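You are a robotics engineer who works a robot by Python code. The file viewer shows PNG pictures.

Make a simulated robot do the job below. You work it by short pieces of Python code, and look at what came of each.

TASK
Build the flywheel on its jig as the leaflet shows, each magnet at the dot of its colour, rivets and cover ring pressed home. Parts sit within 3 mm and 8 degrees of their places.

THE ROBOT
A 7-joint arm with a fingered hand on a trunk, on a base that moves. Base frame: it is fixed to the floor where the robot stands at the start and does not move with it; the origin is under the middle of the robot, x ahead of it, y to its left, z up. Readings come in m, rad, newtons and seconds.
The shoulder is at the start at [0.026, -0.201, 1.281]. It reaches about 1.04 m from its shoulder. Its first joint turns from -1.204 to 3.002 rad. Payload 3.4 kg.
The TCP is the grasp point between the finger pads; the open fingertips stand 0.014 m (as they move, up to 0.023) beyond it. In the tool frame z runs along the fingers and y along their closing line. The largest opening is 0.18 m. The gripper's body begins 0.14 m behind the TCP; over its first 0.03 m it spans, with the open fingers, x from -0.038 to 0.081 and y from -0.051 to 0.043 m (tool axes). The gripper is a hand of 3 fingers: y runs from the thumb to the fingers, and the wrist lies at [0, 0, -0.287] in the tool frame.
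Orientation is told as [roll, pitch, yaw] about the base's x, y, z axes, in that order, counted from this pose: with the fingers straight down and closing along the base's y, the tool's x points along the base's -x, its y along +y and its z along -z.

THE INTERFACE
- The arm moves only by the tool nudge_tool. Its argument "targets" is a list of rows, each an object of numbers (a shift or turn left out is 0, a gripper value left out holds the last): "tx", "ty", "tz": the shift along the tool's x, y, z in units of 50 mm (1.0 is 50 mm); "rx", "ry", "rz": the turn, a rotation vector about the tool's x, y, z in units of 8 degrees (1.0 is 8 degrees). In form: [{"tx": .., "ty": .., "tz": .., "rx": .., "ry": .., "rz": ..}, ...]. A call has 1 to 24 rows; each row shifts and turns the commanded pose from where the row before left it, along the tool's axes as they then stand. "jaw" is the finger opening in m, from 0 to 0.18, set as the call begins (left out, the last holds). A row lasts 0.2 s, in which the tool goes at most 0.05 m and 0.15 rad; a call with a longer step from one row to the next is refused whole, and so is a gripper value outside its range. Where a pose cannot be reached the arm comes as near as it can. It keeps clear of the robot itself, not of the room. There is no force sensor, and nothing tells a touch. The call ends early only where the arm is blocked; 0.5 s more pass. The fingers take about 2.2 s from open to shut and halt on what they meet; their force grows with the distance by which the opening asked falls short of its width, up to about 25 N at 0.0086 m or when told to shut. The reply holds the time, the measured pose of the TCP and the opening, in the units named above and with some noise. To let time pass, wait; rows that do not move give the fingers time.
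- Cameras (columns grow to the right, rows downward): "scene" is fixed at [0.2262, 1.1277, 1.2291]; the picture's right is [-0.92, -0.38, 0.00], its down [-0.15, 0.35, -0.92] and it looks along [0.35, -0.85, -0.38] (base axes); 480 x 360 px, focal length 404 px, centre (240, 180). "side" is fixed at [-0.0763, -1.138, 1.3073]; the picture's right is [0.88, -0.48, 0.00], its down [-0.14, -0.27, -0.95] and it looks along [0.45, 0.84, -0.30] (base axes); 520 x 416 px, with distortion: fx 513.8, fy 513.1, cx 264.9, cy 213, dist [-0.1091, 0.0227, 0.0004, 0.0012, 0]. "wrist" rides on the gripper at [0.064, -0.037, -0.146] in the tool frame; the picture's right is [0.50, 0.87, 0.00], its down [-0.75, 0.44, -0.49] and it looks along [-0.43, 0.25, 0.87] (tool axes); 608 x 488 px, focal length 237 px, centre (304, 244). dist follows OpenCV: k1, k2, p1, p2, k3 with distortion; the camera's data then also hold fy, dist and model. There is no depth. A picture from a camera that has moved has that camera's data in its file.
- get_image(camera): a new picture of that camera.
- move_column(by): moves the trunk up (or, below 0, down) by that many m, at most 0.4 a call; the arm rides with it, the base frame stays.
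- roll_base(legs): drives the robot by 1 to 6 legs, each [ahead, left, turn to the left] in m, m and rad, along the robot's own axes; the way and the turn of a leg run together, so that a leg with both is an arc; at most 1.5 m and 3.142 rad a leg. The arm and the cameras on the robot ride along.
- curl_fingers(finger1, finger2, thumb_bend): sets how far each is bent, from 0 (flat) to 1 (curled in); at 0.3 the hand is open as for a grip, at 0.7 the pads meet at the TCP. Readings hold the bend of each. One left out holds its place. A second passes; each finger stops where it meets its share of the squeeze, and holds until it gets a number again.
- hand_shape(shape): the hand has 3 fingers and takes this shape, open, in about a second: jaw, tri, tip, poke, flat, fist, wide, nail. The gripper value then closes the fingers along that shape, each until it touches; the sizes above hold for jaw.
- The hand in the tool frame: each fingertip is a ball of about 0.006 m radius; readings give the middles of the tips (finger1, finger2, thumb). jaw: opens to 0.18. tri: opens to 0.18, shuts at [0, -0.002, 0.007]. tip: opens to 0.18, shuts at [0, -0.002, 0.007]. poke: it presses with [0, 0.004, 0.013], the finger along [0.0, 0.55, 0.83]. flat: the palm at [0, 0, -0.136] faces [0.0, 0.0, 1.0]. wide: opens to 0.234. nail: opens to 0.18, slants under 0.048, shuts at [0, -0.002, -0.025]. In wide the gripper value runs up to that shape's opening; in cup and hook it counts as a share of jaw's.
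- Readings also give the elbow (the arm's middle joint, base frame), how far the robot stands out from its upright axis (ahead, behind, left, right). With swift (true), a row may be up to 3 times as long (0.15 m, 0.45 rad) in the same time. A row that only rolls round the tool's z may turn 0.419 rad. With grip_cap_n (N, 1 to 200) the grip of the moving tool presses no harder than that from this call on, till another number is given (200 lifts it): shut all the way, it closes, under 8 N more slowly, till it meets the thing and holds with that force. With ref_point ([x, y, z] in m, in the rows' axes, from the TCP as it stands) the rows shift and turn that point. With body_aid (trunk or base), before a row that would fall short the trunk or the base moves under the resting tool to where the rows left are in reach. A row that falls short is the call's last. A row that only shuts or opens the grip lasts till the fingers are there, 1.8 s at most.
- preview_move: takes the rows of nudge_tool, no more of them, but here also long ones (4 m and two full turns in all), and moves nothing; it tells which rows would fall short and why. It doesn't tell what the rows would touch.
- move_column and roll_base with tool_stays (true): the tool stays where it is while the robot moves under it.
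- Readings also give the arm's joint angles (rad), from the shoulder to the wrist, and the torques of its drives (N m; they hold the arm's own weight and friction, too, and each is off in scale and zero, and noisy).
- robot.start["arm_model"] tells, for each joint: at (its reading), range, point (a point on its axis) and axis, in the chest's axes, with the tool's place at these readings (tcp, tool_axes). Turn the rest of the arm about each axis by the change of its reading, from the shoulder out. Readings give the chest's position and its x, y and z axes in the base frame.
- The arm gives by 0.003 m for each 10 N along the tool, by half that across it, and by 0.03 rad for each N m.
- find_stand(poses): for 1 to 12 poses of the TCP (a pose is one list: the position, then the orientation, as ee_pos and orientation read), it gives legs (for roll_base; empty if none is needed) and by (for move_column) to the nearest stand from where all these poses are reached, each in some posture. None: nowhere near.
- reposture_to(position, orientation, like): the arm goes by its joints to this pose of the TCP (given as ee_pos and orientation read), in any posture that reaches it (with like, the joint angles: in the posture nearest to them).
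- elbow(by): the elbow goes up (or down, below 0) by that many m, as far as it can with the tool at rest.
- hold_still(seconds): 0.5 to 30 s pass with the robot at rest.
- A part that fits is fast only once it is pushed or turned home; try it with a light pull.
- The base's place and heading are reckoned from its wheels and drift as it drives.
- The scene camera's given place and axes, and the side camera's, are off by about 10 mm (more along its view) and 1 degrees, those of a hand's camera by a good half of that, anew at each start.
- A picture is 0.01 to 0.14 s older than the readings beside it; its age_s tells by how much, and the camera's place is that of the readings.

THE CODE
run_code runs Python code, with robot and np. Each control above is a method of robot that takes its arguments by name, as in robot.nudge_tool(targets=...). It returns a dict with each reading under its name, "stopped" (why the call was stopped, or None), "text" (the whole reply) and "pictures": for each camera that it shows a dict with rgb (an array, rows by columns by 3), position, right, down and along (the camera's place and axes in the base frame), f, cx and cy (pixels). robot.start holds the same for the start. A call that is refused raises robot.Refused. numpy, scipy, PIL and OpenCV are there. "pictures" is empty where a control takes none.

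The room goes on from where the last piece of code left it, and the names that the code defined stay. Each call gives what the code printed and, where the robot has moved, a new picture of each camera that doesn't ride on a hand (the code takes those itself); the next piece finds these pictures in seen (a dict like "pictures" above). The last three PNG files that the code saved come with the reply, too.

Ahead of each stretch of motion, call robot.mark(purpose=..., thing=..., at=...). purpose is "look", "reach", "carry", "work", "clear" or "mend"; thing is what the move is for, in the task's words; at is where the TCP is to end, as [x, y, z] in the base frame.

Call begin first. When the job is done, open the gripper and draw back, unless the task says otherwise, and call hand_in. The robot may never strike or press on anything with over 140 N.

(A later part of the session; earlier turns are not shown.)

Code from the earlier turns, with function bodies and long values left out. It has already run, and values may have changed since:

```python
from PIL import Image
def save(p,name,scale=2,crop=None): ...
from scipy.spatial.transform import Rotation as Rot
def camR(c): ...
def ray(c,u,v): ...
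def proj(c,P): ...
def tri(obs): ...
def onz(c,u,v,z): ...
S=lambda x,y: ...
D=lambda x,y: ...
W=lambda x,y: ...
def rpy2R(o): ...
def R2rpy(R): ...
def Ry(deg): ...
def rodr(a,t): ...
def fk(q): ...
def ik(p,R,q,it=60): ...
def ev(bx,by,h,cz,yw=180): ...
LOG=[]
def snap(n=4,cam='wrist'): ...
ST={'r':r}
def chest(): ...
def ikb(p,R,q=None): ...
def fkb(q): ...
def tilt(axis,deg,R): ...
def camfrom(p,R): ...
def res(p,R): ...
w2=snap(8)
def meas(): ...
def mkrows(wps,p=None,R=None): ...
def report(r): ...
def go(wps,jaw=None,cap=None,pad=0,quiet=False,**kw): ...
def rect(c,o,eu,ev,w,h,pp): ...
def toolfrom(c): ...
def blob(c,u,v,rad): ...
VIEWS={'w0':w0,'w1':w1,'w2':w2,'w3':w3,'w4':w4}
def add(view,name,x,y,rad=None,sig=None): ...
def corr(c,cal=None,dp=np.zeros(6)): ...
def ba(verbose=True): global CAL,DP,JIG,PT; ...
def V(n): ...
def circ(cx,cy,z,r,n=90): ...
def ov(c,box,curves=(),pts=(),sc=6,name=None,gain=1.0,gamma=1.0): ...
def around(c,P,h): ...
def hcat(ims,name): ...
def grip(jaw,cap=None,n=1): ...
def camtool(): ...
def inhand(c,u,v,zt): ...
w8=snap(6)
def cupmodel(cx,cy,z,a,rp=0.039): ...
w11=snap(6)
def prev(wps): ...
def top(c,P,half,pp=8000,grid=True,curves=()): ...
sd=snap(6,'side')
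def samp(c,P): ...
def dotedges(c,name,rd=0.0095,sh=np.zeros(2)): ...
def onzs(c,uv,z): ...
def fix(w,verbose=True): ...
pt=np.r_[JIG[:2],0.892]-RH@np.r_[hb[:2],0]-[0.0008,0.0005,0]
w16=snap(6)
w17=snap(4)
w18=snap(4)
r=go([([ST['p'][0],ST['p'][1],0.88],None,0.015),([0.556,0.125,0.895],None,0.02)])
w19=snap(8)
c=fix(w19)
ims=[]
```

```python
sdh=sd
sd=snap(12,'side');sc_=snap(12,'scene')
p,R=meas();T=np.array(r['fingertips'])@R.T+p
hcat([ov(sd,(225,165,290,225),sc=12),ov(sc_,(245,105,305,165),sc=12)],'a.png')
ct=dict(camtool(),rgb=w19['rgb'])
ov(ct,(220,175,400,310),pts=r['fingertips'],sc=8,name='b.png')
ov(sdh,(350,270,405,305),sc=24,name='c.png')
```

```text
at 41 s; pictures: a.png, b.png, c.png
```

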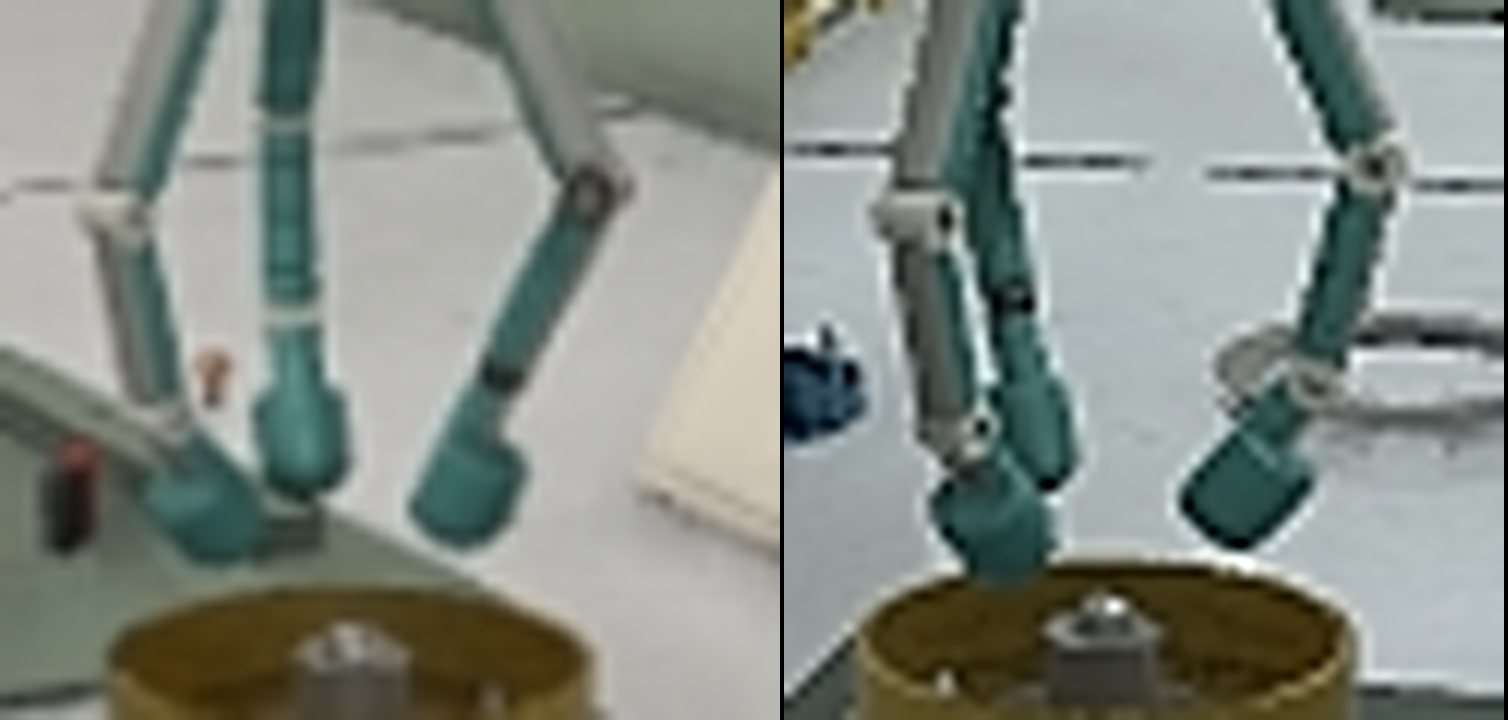

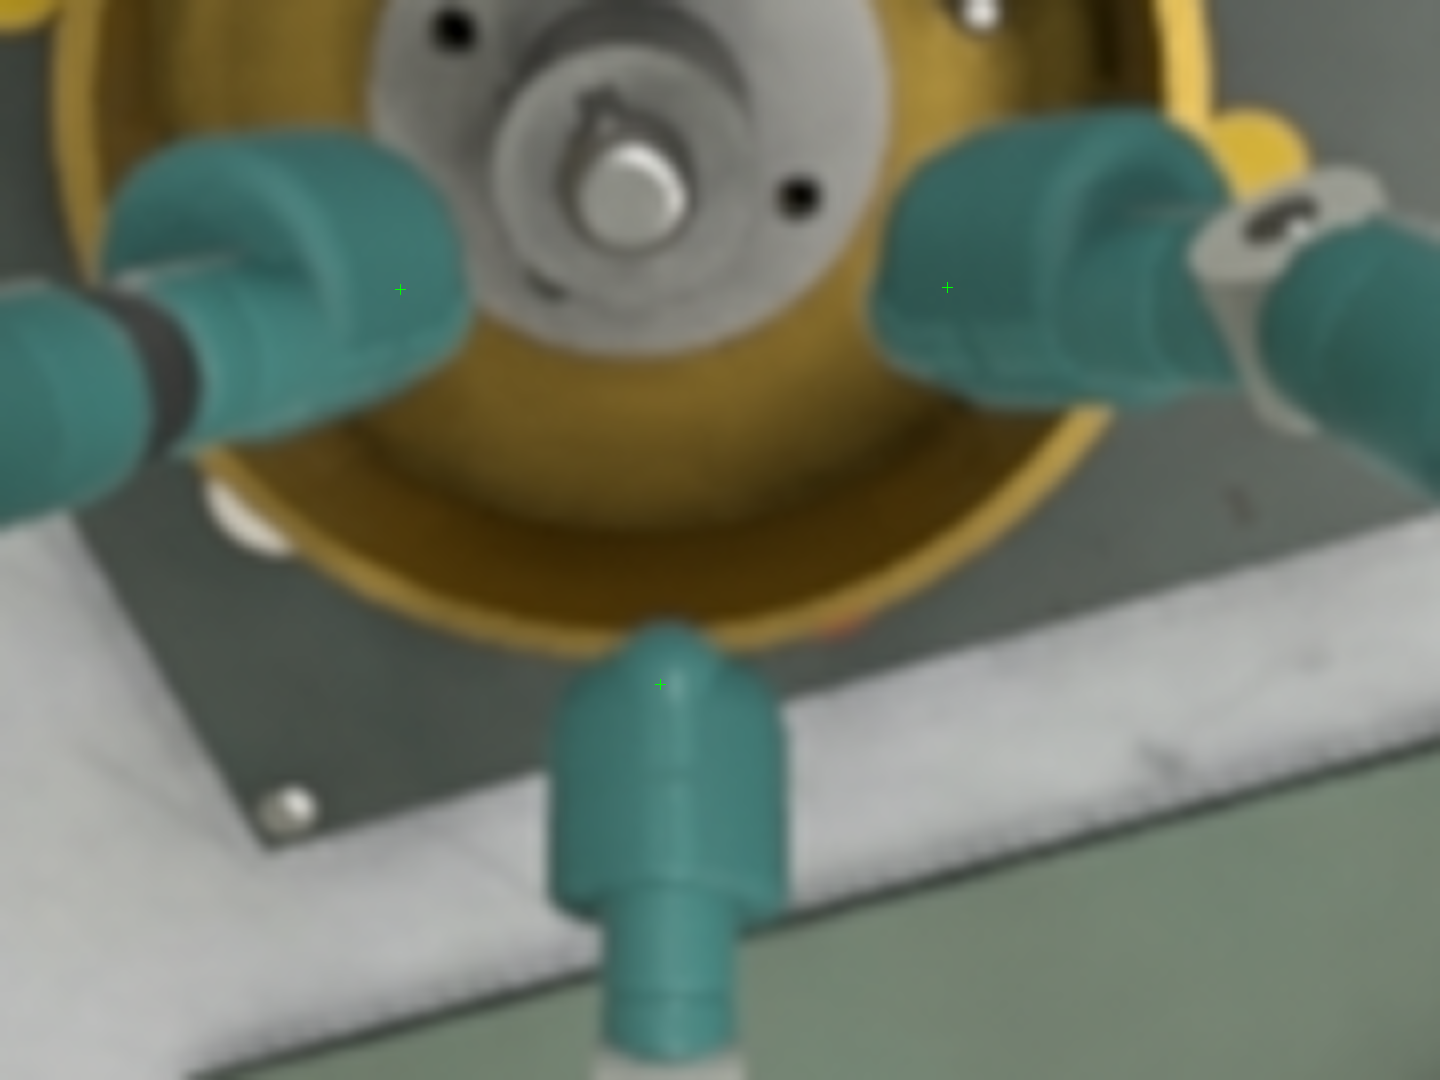

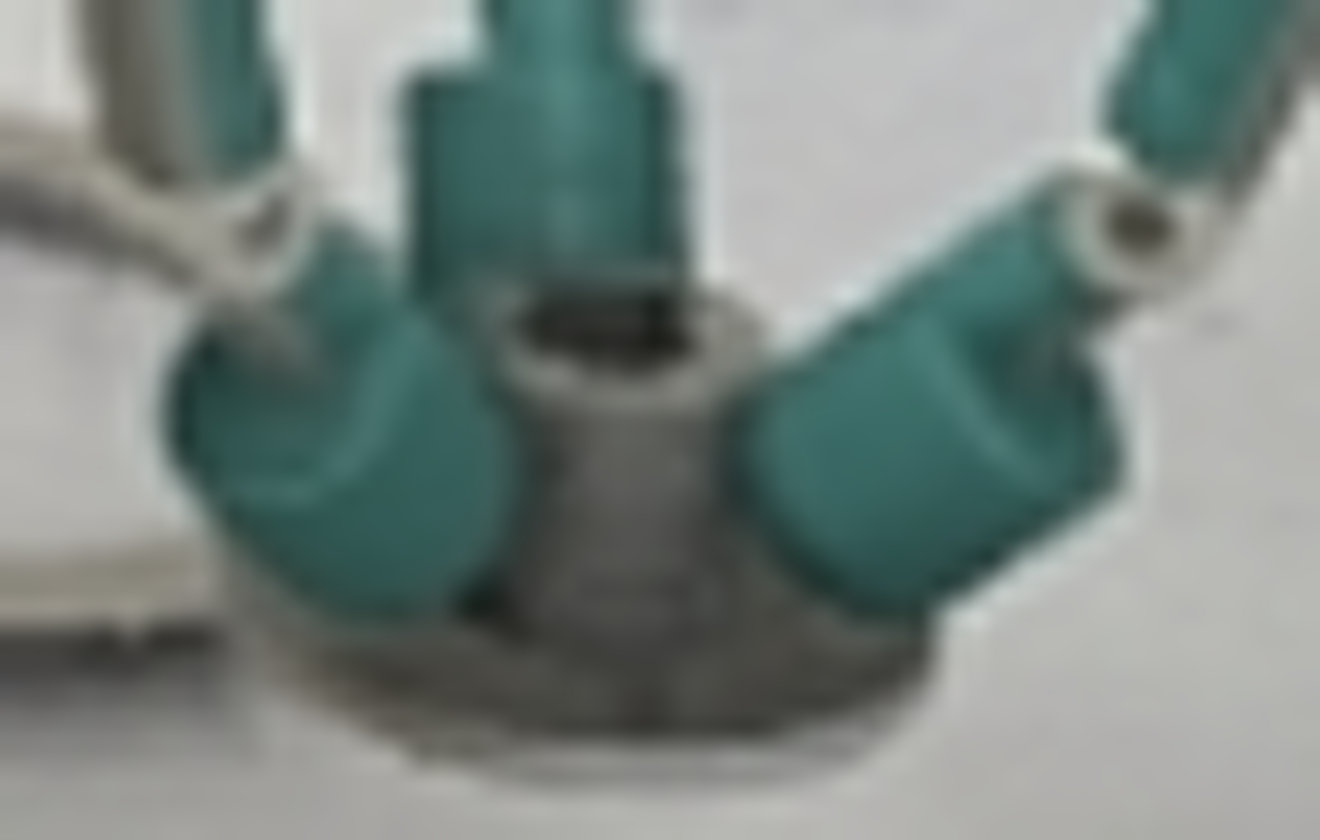

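```python
c16=fix(w16,False);c19=fix(w19,False);c11=fix(w11,False);c1=V('w1')
Wv=lambda c,x,y:(c,x/2,y/2)
SP={'rv1':[Wv(c1,657,396),Wv(c16,702,685),Wv(c19,698,667),Wv(c11,259,540)],
'rv2':[Wv(c1,696,514),Wv(c16,737,792),Wv(c19,733,777),Wv(V('w8'),22,568),Wv(V('w3'),894,915)],
'rv3':[Wv(c1,780,504),Wv(c16,845,787),Wv(c19,842,772),Wv(V('w2'),1139,878)],
'rv4':[Wv(c1,573,568),Wv(c19,568,815),Wv(V('w2'),740,697),Wv(V('w3'),720,824)]}
for k,v in SP.items():print(k,*tri(v))
hcat([ov(c,(x/2-12,y/2-14,x/2+12,y/2+10),sc=12) for c,x,y in[(c19,698,667),(c11,259,540),(w8,28,568),(w2,740,697),(w2,1139,878)]],'a.png')
im=top(c1,[0.6,0.5,0.815],0.26,2400);Image.fromarray(im).save('b.png')
```

```text
rv1 [0.5531 0.3278 0.8197] [0.0002, 0.0003, 0.0004, 0.0008]
rv2 [0.5528 0.465  0.8212] [0.0005, 0.0006, 0.001, 0.0013, 0.0003]
rv3 [0.4671 0.4822 0.8223] [0.001, 0.0003, 0.0009, 0.0013]
rv4 [0.7053 0.4908 0.8146] [0.0003, 0.0006, 0.0003, 0.0002]
at 41 s; pictures: a.png, b.png
```

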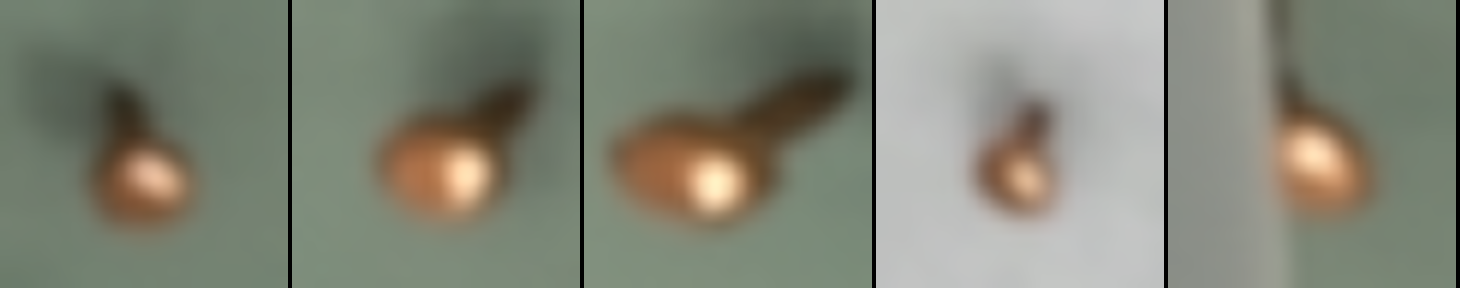

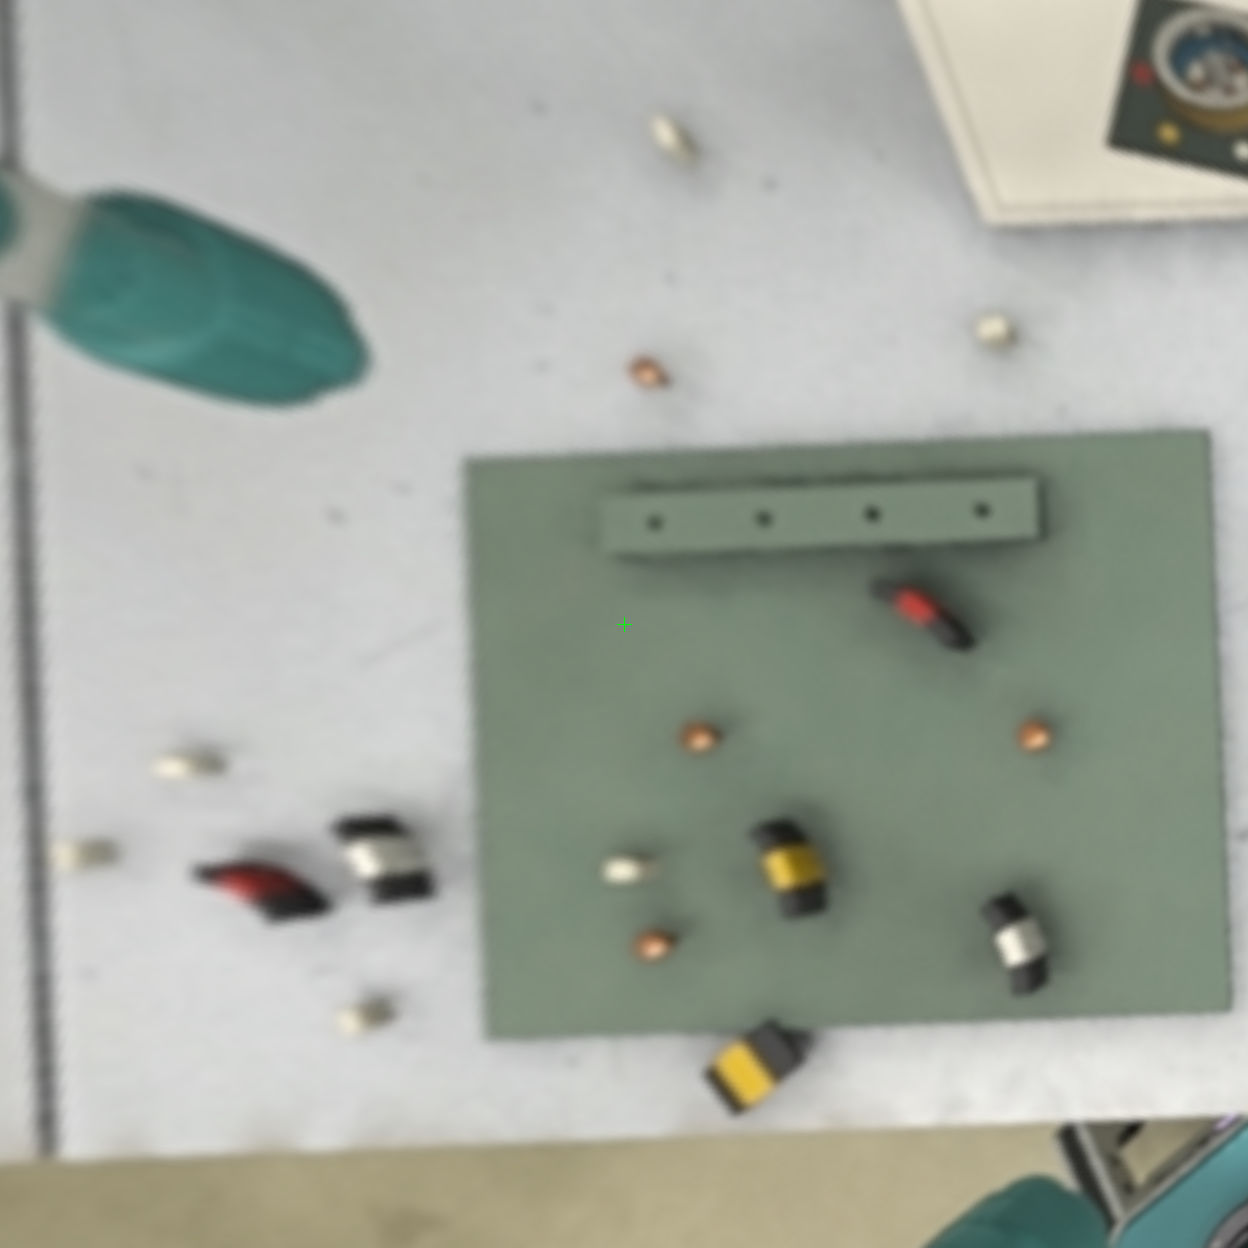

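```python
def curl(**k):
    r=robot.curl_fingers(**k);ST['r']=r;LOG.append({a:v for a,v in r.items() if a!='pictures'});report(r);print('tips',r['fingertips'],r['bend']);return r
UC=np.array([0.866,-0.5,0])   # tool direction toward the camera, between finger1 and thumb
UP=np.array([0.5,0.866,0])    # pinch line, toward finger1
PIN=UC*0.006+[0,0,0.007]
RV={k:tri(v)[0] for k,v in SP.items()}
JA=np.degrees(JIG[4])
R=Ry(JA+225+150-360);p=RV['rv1']-R@PIN
robot.mark(purpose='reach',thing='rivet',at=p.tolist())
r=curl(finger1=0.62,thumb_bend=0.62,finger2=0.15)
r=go([(p+[0,-0.04,0.055],R,0.04),(p+[0,0,0.025],None,0.025)],cap=8)
print(r['fingertips'],r['bend'])
w20=snap(8);save(w20,'w20.png',2)
c=corr(w20);ov(c,around(c,RV['rv1'],40),pts=[RV['rv1']],sc=12,name='a.png')
```

```text
t 42.0 pos [0.5562 0.1252 0.8968] err mm [0.2 0.2 1.8] rot err deg [-0.07  0.25 -0.12] w 0.0273 q [ 0.69  1.75 -1.05  2.24 -1.7   1.19  2.07] stopped None
tips [[0.021, 0.0123, 0.0071], [-0.0778, 0.0436, 0.0046], [-0.0001, -0.0249, 0.0079]] [0.62, 0.33, 0.62]
t 44.0 pos [0.5557 0.332  0.8527] err mm [-1.5 -0.2  1. ] rot err deg [-0.02  0.05  0.08] w 0.0273 q [ 0.85  1.04 -1.04  2.   -1.95  1.6   2.82] stopped None
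[[0.021, 0.0123, 0.0071], [-0.1027, 0.0592, -0.0021], [-0.0001, -0.0249, 0.0079]] [0.62, 0.15, 0.62]
at 44 s; pictures: scene, side, w20.png, a.png
```

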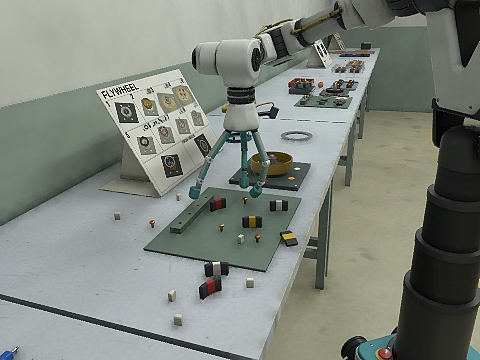

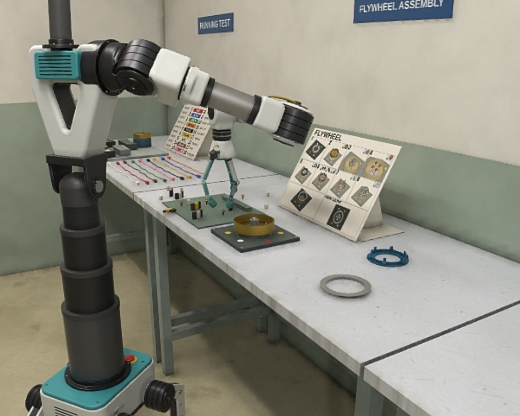

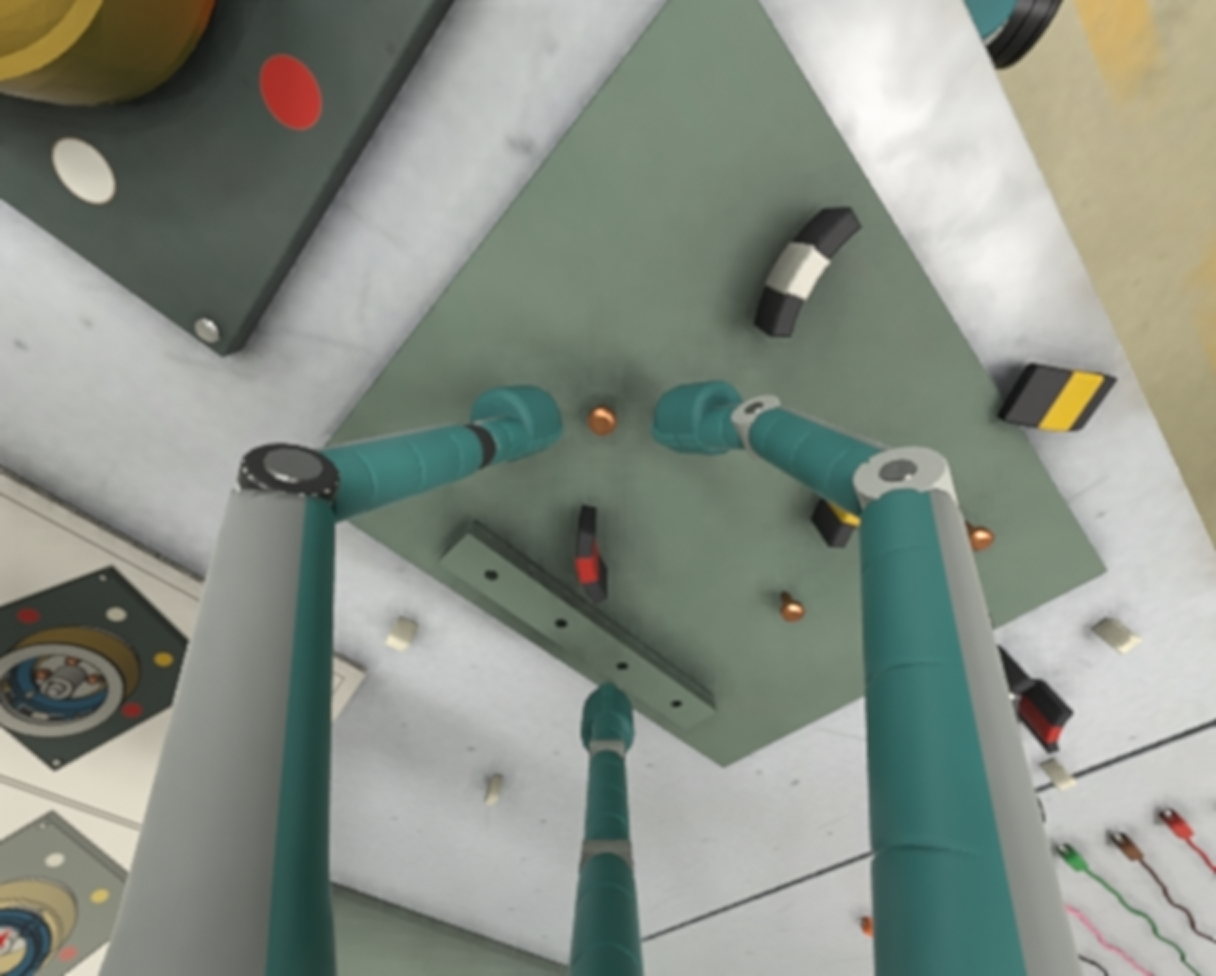

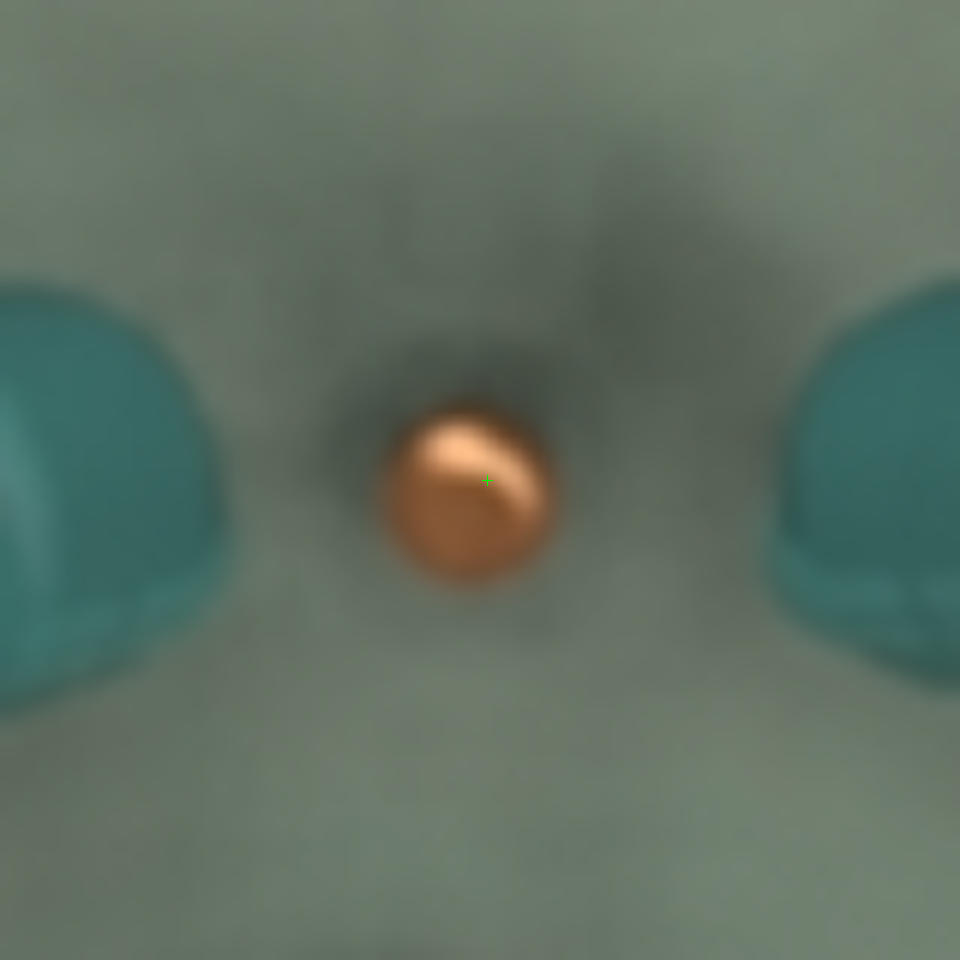

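```python
c20=fix(w20)
def coppercen(c,u,v,rad):
    im=c['rgb'].astype(float);x0,y0=int(u-rad-2),int(v-rad-2);sub=im[y0:int(v+rad+3),x0:int(u+rad+3)]
    yy,xx=np.mgrid[:sub.shape[0],:sub.shape[1]];xx=xx+x0+.5;yy=yy+y0+.5
    k=(sub[...,0]-sub[...,1])/(sub[...,0]+sub[...,1]+10);w=np.clip((k-0.02)/0.06,0,1)*(np.hypot(xx-u,yy-v)<rad)
    w=np.maximum(w,(sub[...,0]>225)*(sub[...,0]-sub[...,2]>25)*(np.hypot(xx-u,yy-v)<rad*0.6))
    return (w*xx).sum()/w.sum(),(w*yy).sum()/w.sum(),2*np.sqrt(w.sum()/np.pi)
u,v,d=coppercen(w20,301,210.5,11);print(u,v,d)
print(tri([(c20,u,v),(c19,698/2-12+140/12,667/2-14+180/12),(c11,259/2-12+(441-292)/12,540/2-14+170/12),Wv(c1,657,396)]))
print('foot',tri([(c19,698/2-12+120/12,667/2-14+100/12),(c11,259/2-12+(517-292)/12,540/2-14+95/12)]))
print('rv2',tri([Wv(c20,792,610),(V('w8'),14-12+(690-584)/12,284-14+172/12),Wv(c19,733,777),Wv(c1,696,514)]))
print('mat',tri([Wv(c20,724,766),Wv(c1,625,605),Wv(V('w2'),767,767)]),tri([Wv(c20,1107,570),Wv(c1,826,542)]),tri([Wv(c19,487,621),Wv(c11,195,278),Wv(V('w8'),188,195)]))
print(r['elbow'])
```

```text
fix {'dWf': 48, 'dR1': 48} dp [-0.7 -0.3  0.5 -1.1  0.3 -1.3] rd 0.0088 rms 0.19 tcp [0.5562 0.3318 0.8512]
301.15809486420306 210.4255300508788 15.468828312368235
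(array([0.5534, 0.3269, 0.8216]), [0.0003, 0.0004, 0.0002, 0.0005])
foot (array([0.5542, 0.3245, 0.8113]), [0.0006, 0.0006])
rv2 (array([0.5531, 0.4645, 0.8216]), [0.0003, 0.0014, 0.0012, 0.0002])
mat (array([0.6706, 0.574 , 0.8062]), [0.0005, 0.0006, 0.0004]) (array([0.4264, 0.5588, 0.811 ]), [0.0003, 0.0003]) (array([0.6845, 0.2607, 0.8008]), [0.0002, 0.0004, 0.0003])
[0.5811, -0.0246, 1.1439]
at 44 s; pictures: none, as the robot has not moved
```

```python
PIN=UC*0.0064+[0,0,0.0072]
head=np.array([0.5534,0.3269,0.8210]);off=c20['tcp']-ST['p'];print(off)
p=head-ST['R']@PIN-off*0.7
r=curl(finger2=0.02)
r=go([(p,None,0.01)]);print(r['fingertips'])
w21=snap(8);c=fix(w21)
u,v,d=coppercen(w21,304,225,12);print(u,v,d)
ct=dict(camtool(),rgb=w21['rgb'])
print('head in hand',inhand(w21,u,v,0.0068),'want',PIN,'world',onz(c,u,v,0.8215),tri([(c,u,v),(c20,301.16,210.43)]))
ov(ct,(254,180,354,270),pts=r['fingertips']+[PIN],sc=10,name='a.png')
sc_=snap(8,'scene');ov(sc_,(215,165,275,220),sc=14,name='b.png')
```

```text
[-0.001  -0.0004 -0.0005]
t 45.1 pos [0.5557 0.332  0.8525] err mm [-1.5 -0.2  0.8] rot err deg [0.11 0.03 0.08] w 0.0273 q [ 0.85  1.04 -1.04  2.   -1.95  1.6   2.82] stopped None
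tips [[0.021, 0.0123, 0.0071], [-0.118, 0.0672, -0.014], [-0.0001, -0.0249, 0.0079]] [0.62, 0.02, 0.62]
t 46.3 pos [0.5577 0.3312 0.8279] err mm [-0.7 -0.7 -0.7] rot err deg [0.11 0.03 0.08] w 0.0273 q [ 0.82  1.03 -1.06  1.97 -1.98  1.56  2.81] stopped None
[[0.021, 0.0123, 0.0071], [-0.1168, 0.0686, -0.0129], [-0.0001, -0.0249, 0.0079]]
fix {'dWf': 25, 'dR1': 40} dp [-0.5 -1.5  0.2 -1.   0.8 -0.4] rd 0.0088 rms 0.22 tcp [0.5578 0.3318 0.8275]
302.6341323943771 221.71167566102957 17.04600093230305
head in hand [ 0.0051 -0.0031  0.0068] want [ 0.0055 -0.0032  0.0072] world [0.5536 0.327  0.8215] (array([0.5538, 0.3271, 0.821 ]), [0.0001, 0.0001])
at 46 s; pictures: scene, side, a.png, b.png
```

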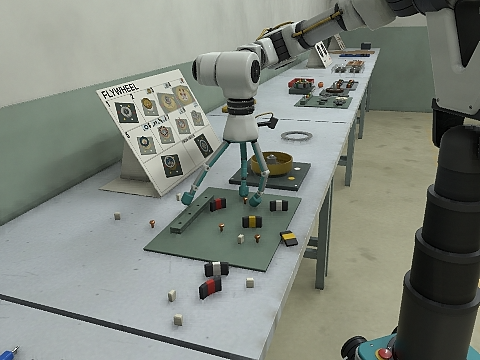

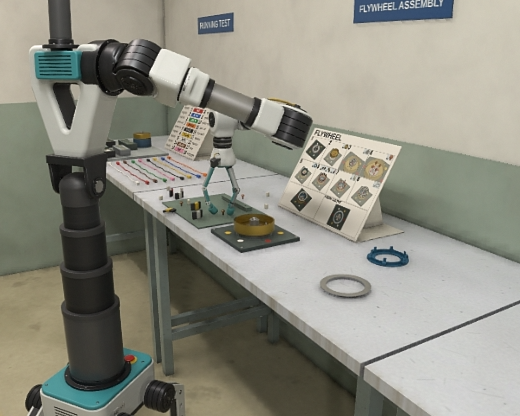

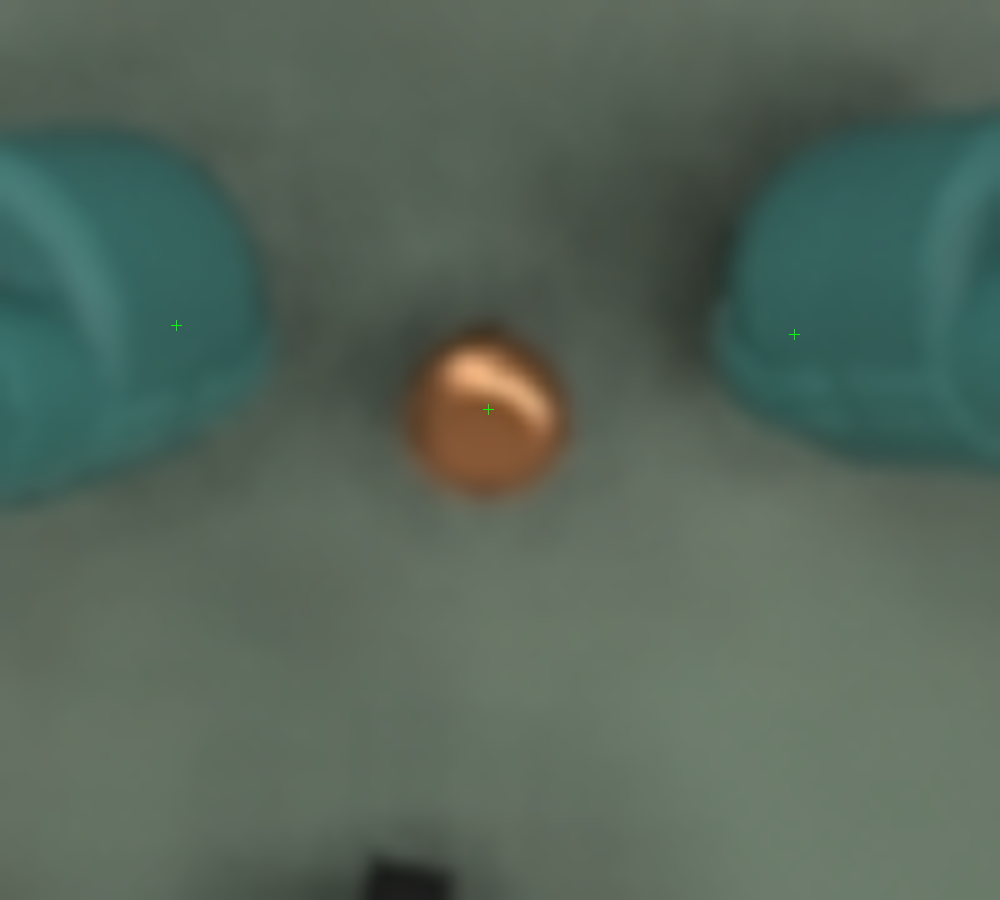

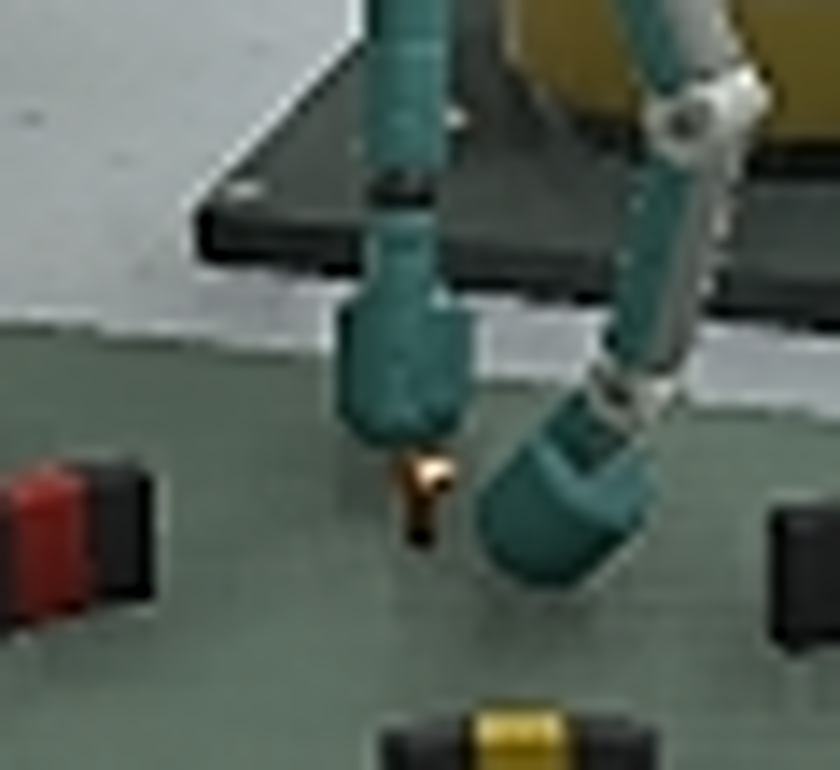

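```python
r=curl(finger1=0.69,thumb_bend=0.69)
w22=snap(6);s22=snap(6,'scene')
hcat([ov(w22,(264,185,344,265),sc=9),ov(s22,(225,175,270,215),sc=18)],'a.png')
```

```text
t 47.6 pos [0.5578 0.3311 0.8283] err mm [-0.6 -0.8 -0.3] rot err deg [0.11 0.03 0.08] w 0.0055 q [ 0.82  1.03 -1.06  1.97 -1.98  1.56  2.81] stopped None
tips [[0.0105, 0.0078, 0.0092], [-0.1168, 0.0686, -0.0129], [0.0004, -0.0098, 0.0077]] [0.67, 0.02, 0.69]
at 48 s; pictures: scene, side, a.png
```

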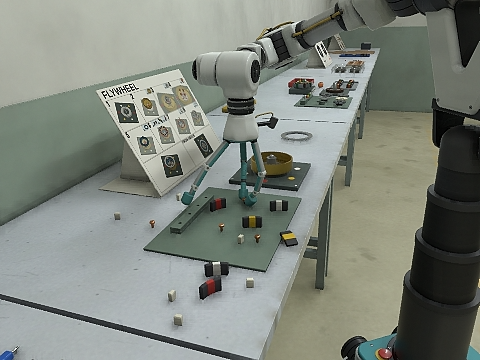

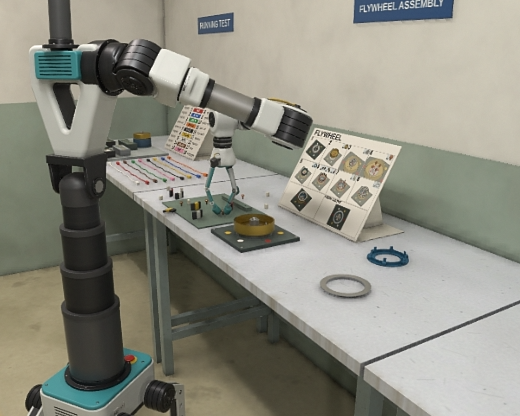

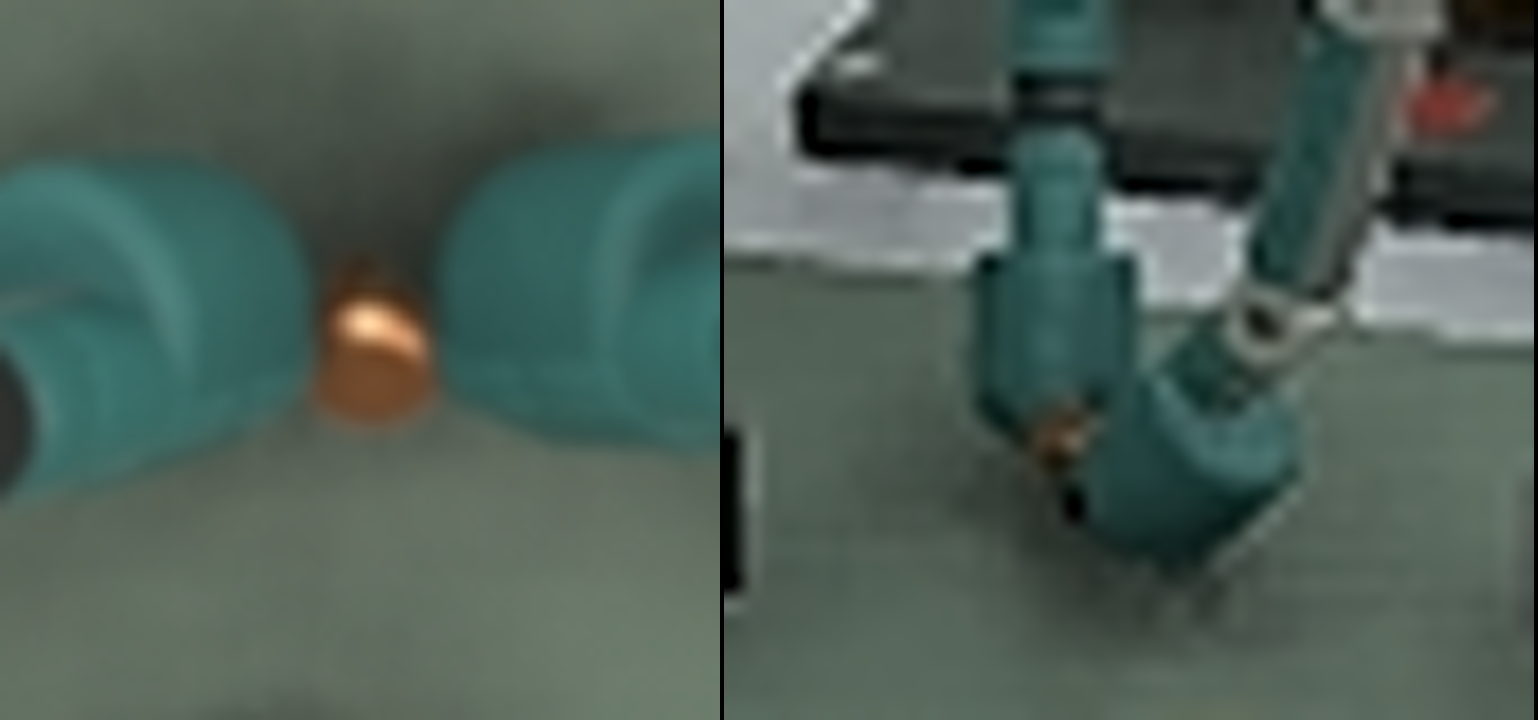

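```python
robot.mark(purpose='carry',thing='rivet',at=[0.545,0.10,0.855])
r=go([(ST['p']+[0,0,0.016],None,0.008),(ST['p']+[0,-0.02,0.045],None,0.02)]);print(r['fingertips'])
w23=snap(8);s23=snap(10,'scene');d23=snap(10,'side')
p,R=meas()
hcat([ov(w23,(274,195,334,255),sc=10),ov(s23,(232,166,262,196),sc=20),ov(d23,(205,180,240,215),sc=14)],'a.png')
```

```text
t 48.9 pos [0.5578 0.3093 0.8731] err mm [-0.6 -2.6 -0.5] rot err deg [ 0.11 -0.15  0.08] w 0.0042 q [ 0.85  1.11 -1.01  2.05 -1.9   1.61  2.81] stopped None
[[0.0117, 0.0061, 0.0092], [-0.1168, 0.0686, -0.0129], [-0.0003, -0.0082, 0.0073]]
at 49 s; pictures: scene, side, a.png
```

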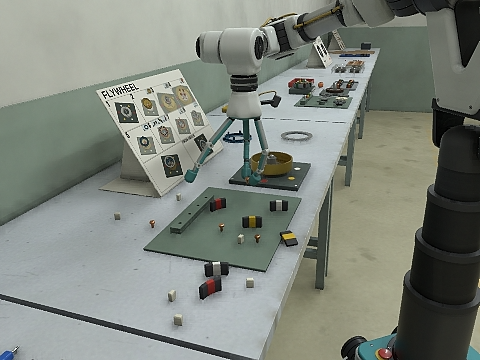

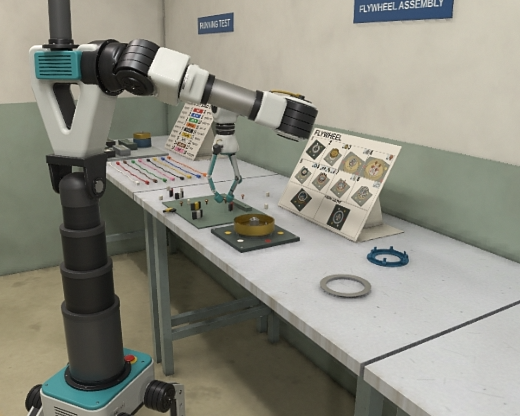

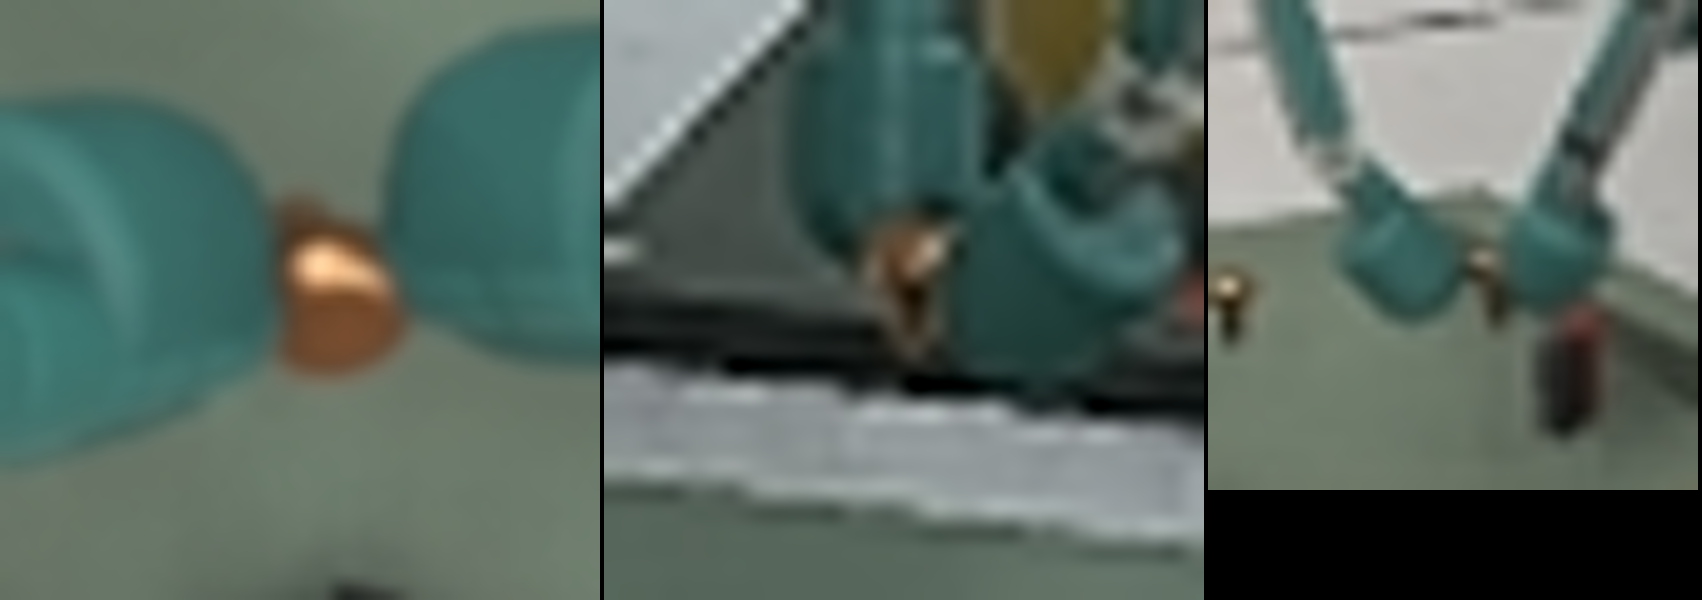

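```python
def frame(a):
    a=a/np.linalg.norm(a);e1=np.cross(a,[1,0,0.]);e1/=np.linalg.norm(e1);return a,e1,np.cross(a,e1)
def rivcurves(H,a):
    a,e1,e2=frame(a);t=np.linspace(0,2*np.pi,30)[:,None]
    return [H+a*s+rr*(np.cos(t)*e1+np.sin(t)*e2) for s,rr in[(-0.0028,0.0038),(0.001,0.0057),(0.0165,0.002)]]
def rivpose(uh,vh,uf,vf,zt=0.0078,L=0.0165):
    ct=camtool();H=onz(ct,uh,vh,zt);o,d=ray(ct,uf,vf);b=(H-o)@d;s=b+np.sqrt(L*L-np.sum((H-o)**2)+b*b);F=o+d*s
    return H,F,(F-H)/L
H,F,A=rivpose(307.8,224.8,303.8,216.3);print(H,F,A,np.degrees(np.arccos(A[2])))
ov(dict(camtool(),rgb=w23['rgb']),(284,205,330,245),rivcurves(H,A),sc=20,name='a.png',gamma=0.8)
def hole(k): 
    a=np.radians(JA+45+90*k);return np.array([JIG[0]+0.0214*np.cos(a),JIG[1]+0.0214*np.sin(a),0.8345])
def upright(R,A):
    d=R@A;ax=np.cross(d,[0,0,-1.]);return Rot.from_rotvec(ax/np.linalg.norm(ax)*np.arccos(-d[2])).as_matrix()@R
RT=upright(ST['R'],A);p=hole(2)+[0,0,0.005]-RT@F
print(p,np.degrees(R2rpy(RT)))
wps=[(p+[-0.002,0.06,0.04],RT,0.04),(p+[0,0,0.032],None,0.03),(p,None,0.012)]
print(prev(wps))
```

```text
[0.0045 0.0015 0.0078] [ 0.0027 -0.0008  0.024 ] [-0.1083 -0.1384  0.9844] 10.120526407440748
[0.547  0.0963 0.863 ] [ 8.0028  6.2155 17.6551]
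every row is in reach
fingertips at the last pose, as now bent (base frame): [[0.532, 0.099, 0.856], [0.64, 0.194, 0.873], [0.548, 0.089, 0.855]]
at 49 s; pictures: scene, side, a.png
```

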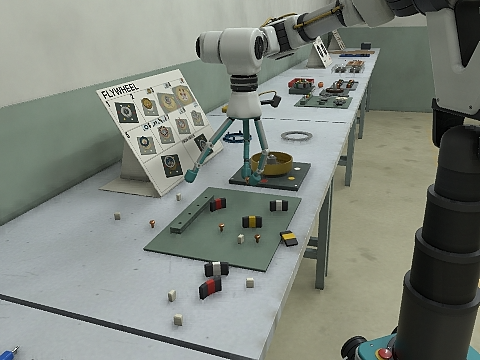

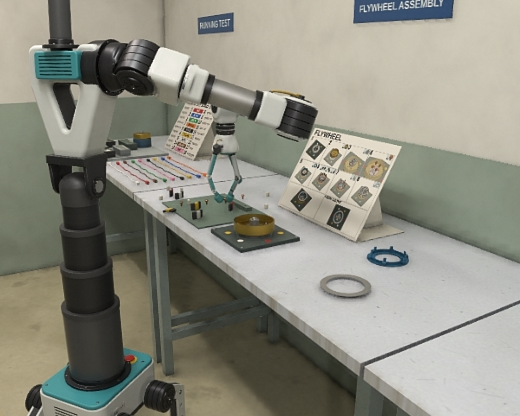

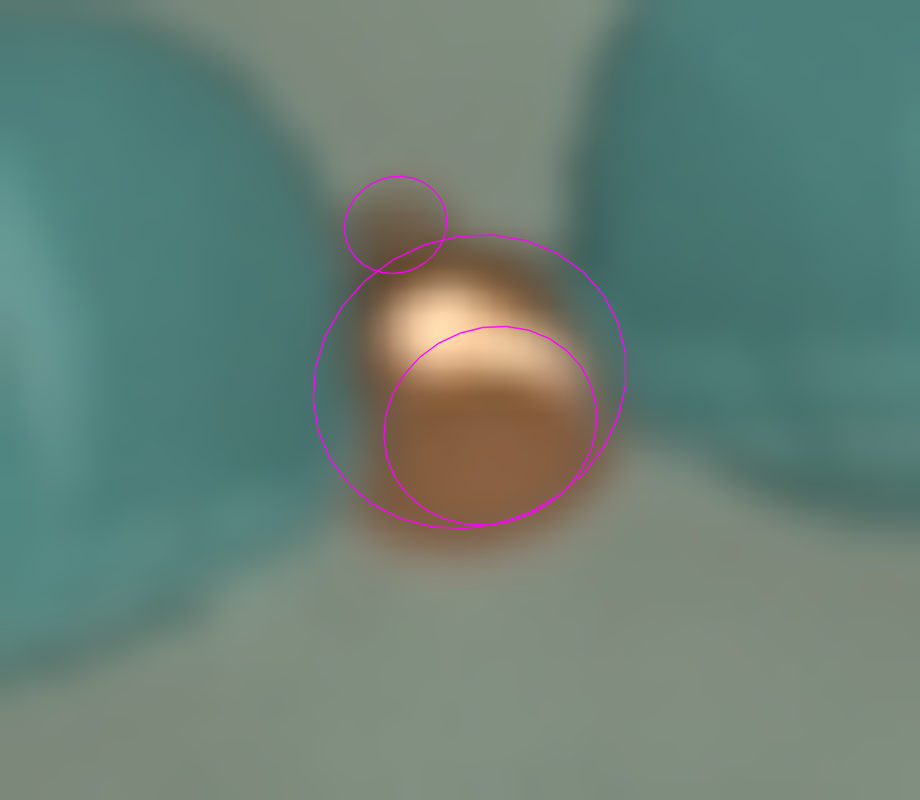

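```python
H,F,A=rivpose(307.6,225.7,303.9,216.8);print(H,F,A,np.degrees(np.arccos(A[2])))
RT=upright(ST['R'],A);p=hole(2)+[0,0,0.006]-RT@F
r=go([(p+[-0.002,0.06,0.038],RT,0.04),(p+[0,0,0.03],None,0.03),(p,None,0.012)]);print(r['fingertips'])
w24=snap(8);c=fix(w24)
cur=[c['tcp']+C@c['Rt'].T for C in rivcurves(H,A)]+[circ(*hole(k),0.003,20) for k in range(4)]
hcat([ov(c,(274,185,334,255),cur,sc=12,gamma=0.8),ov(c,(274,185,334,255),sc=12,gamma=0.8)],'a.png');save(w24,'w24.png',2)
print('foot-hole mm',(c['tcp']+c['Rt']@F-hole(2))*1000)
```

```text
[0.0038 0.0017 0.0078] [ 0.0023 -0.0005  0.0241] [-0.0875 -0.1354  0.9869] 9.278489598032623
t 51.3 pos [0.546  0.0945 0.8653] err mm [-0.2 -1.3  1.2] rot err deg [0.19 0.08 0.18] w 0.0039 q [ 0.62  1.86 -1.21  2.12 -1.48  0.93  2.2 ] stopped None
[[0.0117, 0.0061, 0.0092], [-0.1168, 0.0686, -0.0129], [-0.0003, -0.0082, 0.0073]]
fix {'dR0': 48, 'dYn': 30, 'dWn': 48} dp [ 0.4 -0.4 -0.9 -1.1 -0.6 -0.7] rd 0.0088 rms 0.29 tcp [0.5456 0.0956 0.8637]
foot-hole mm [-0.7112 -0.1884  5.5613]
at 51 s; pictures: scene, side, a.png, w24.png
```

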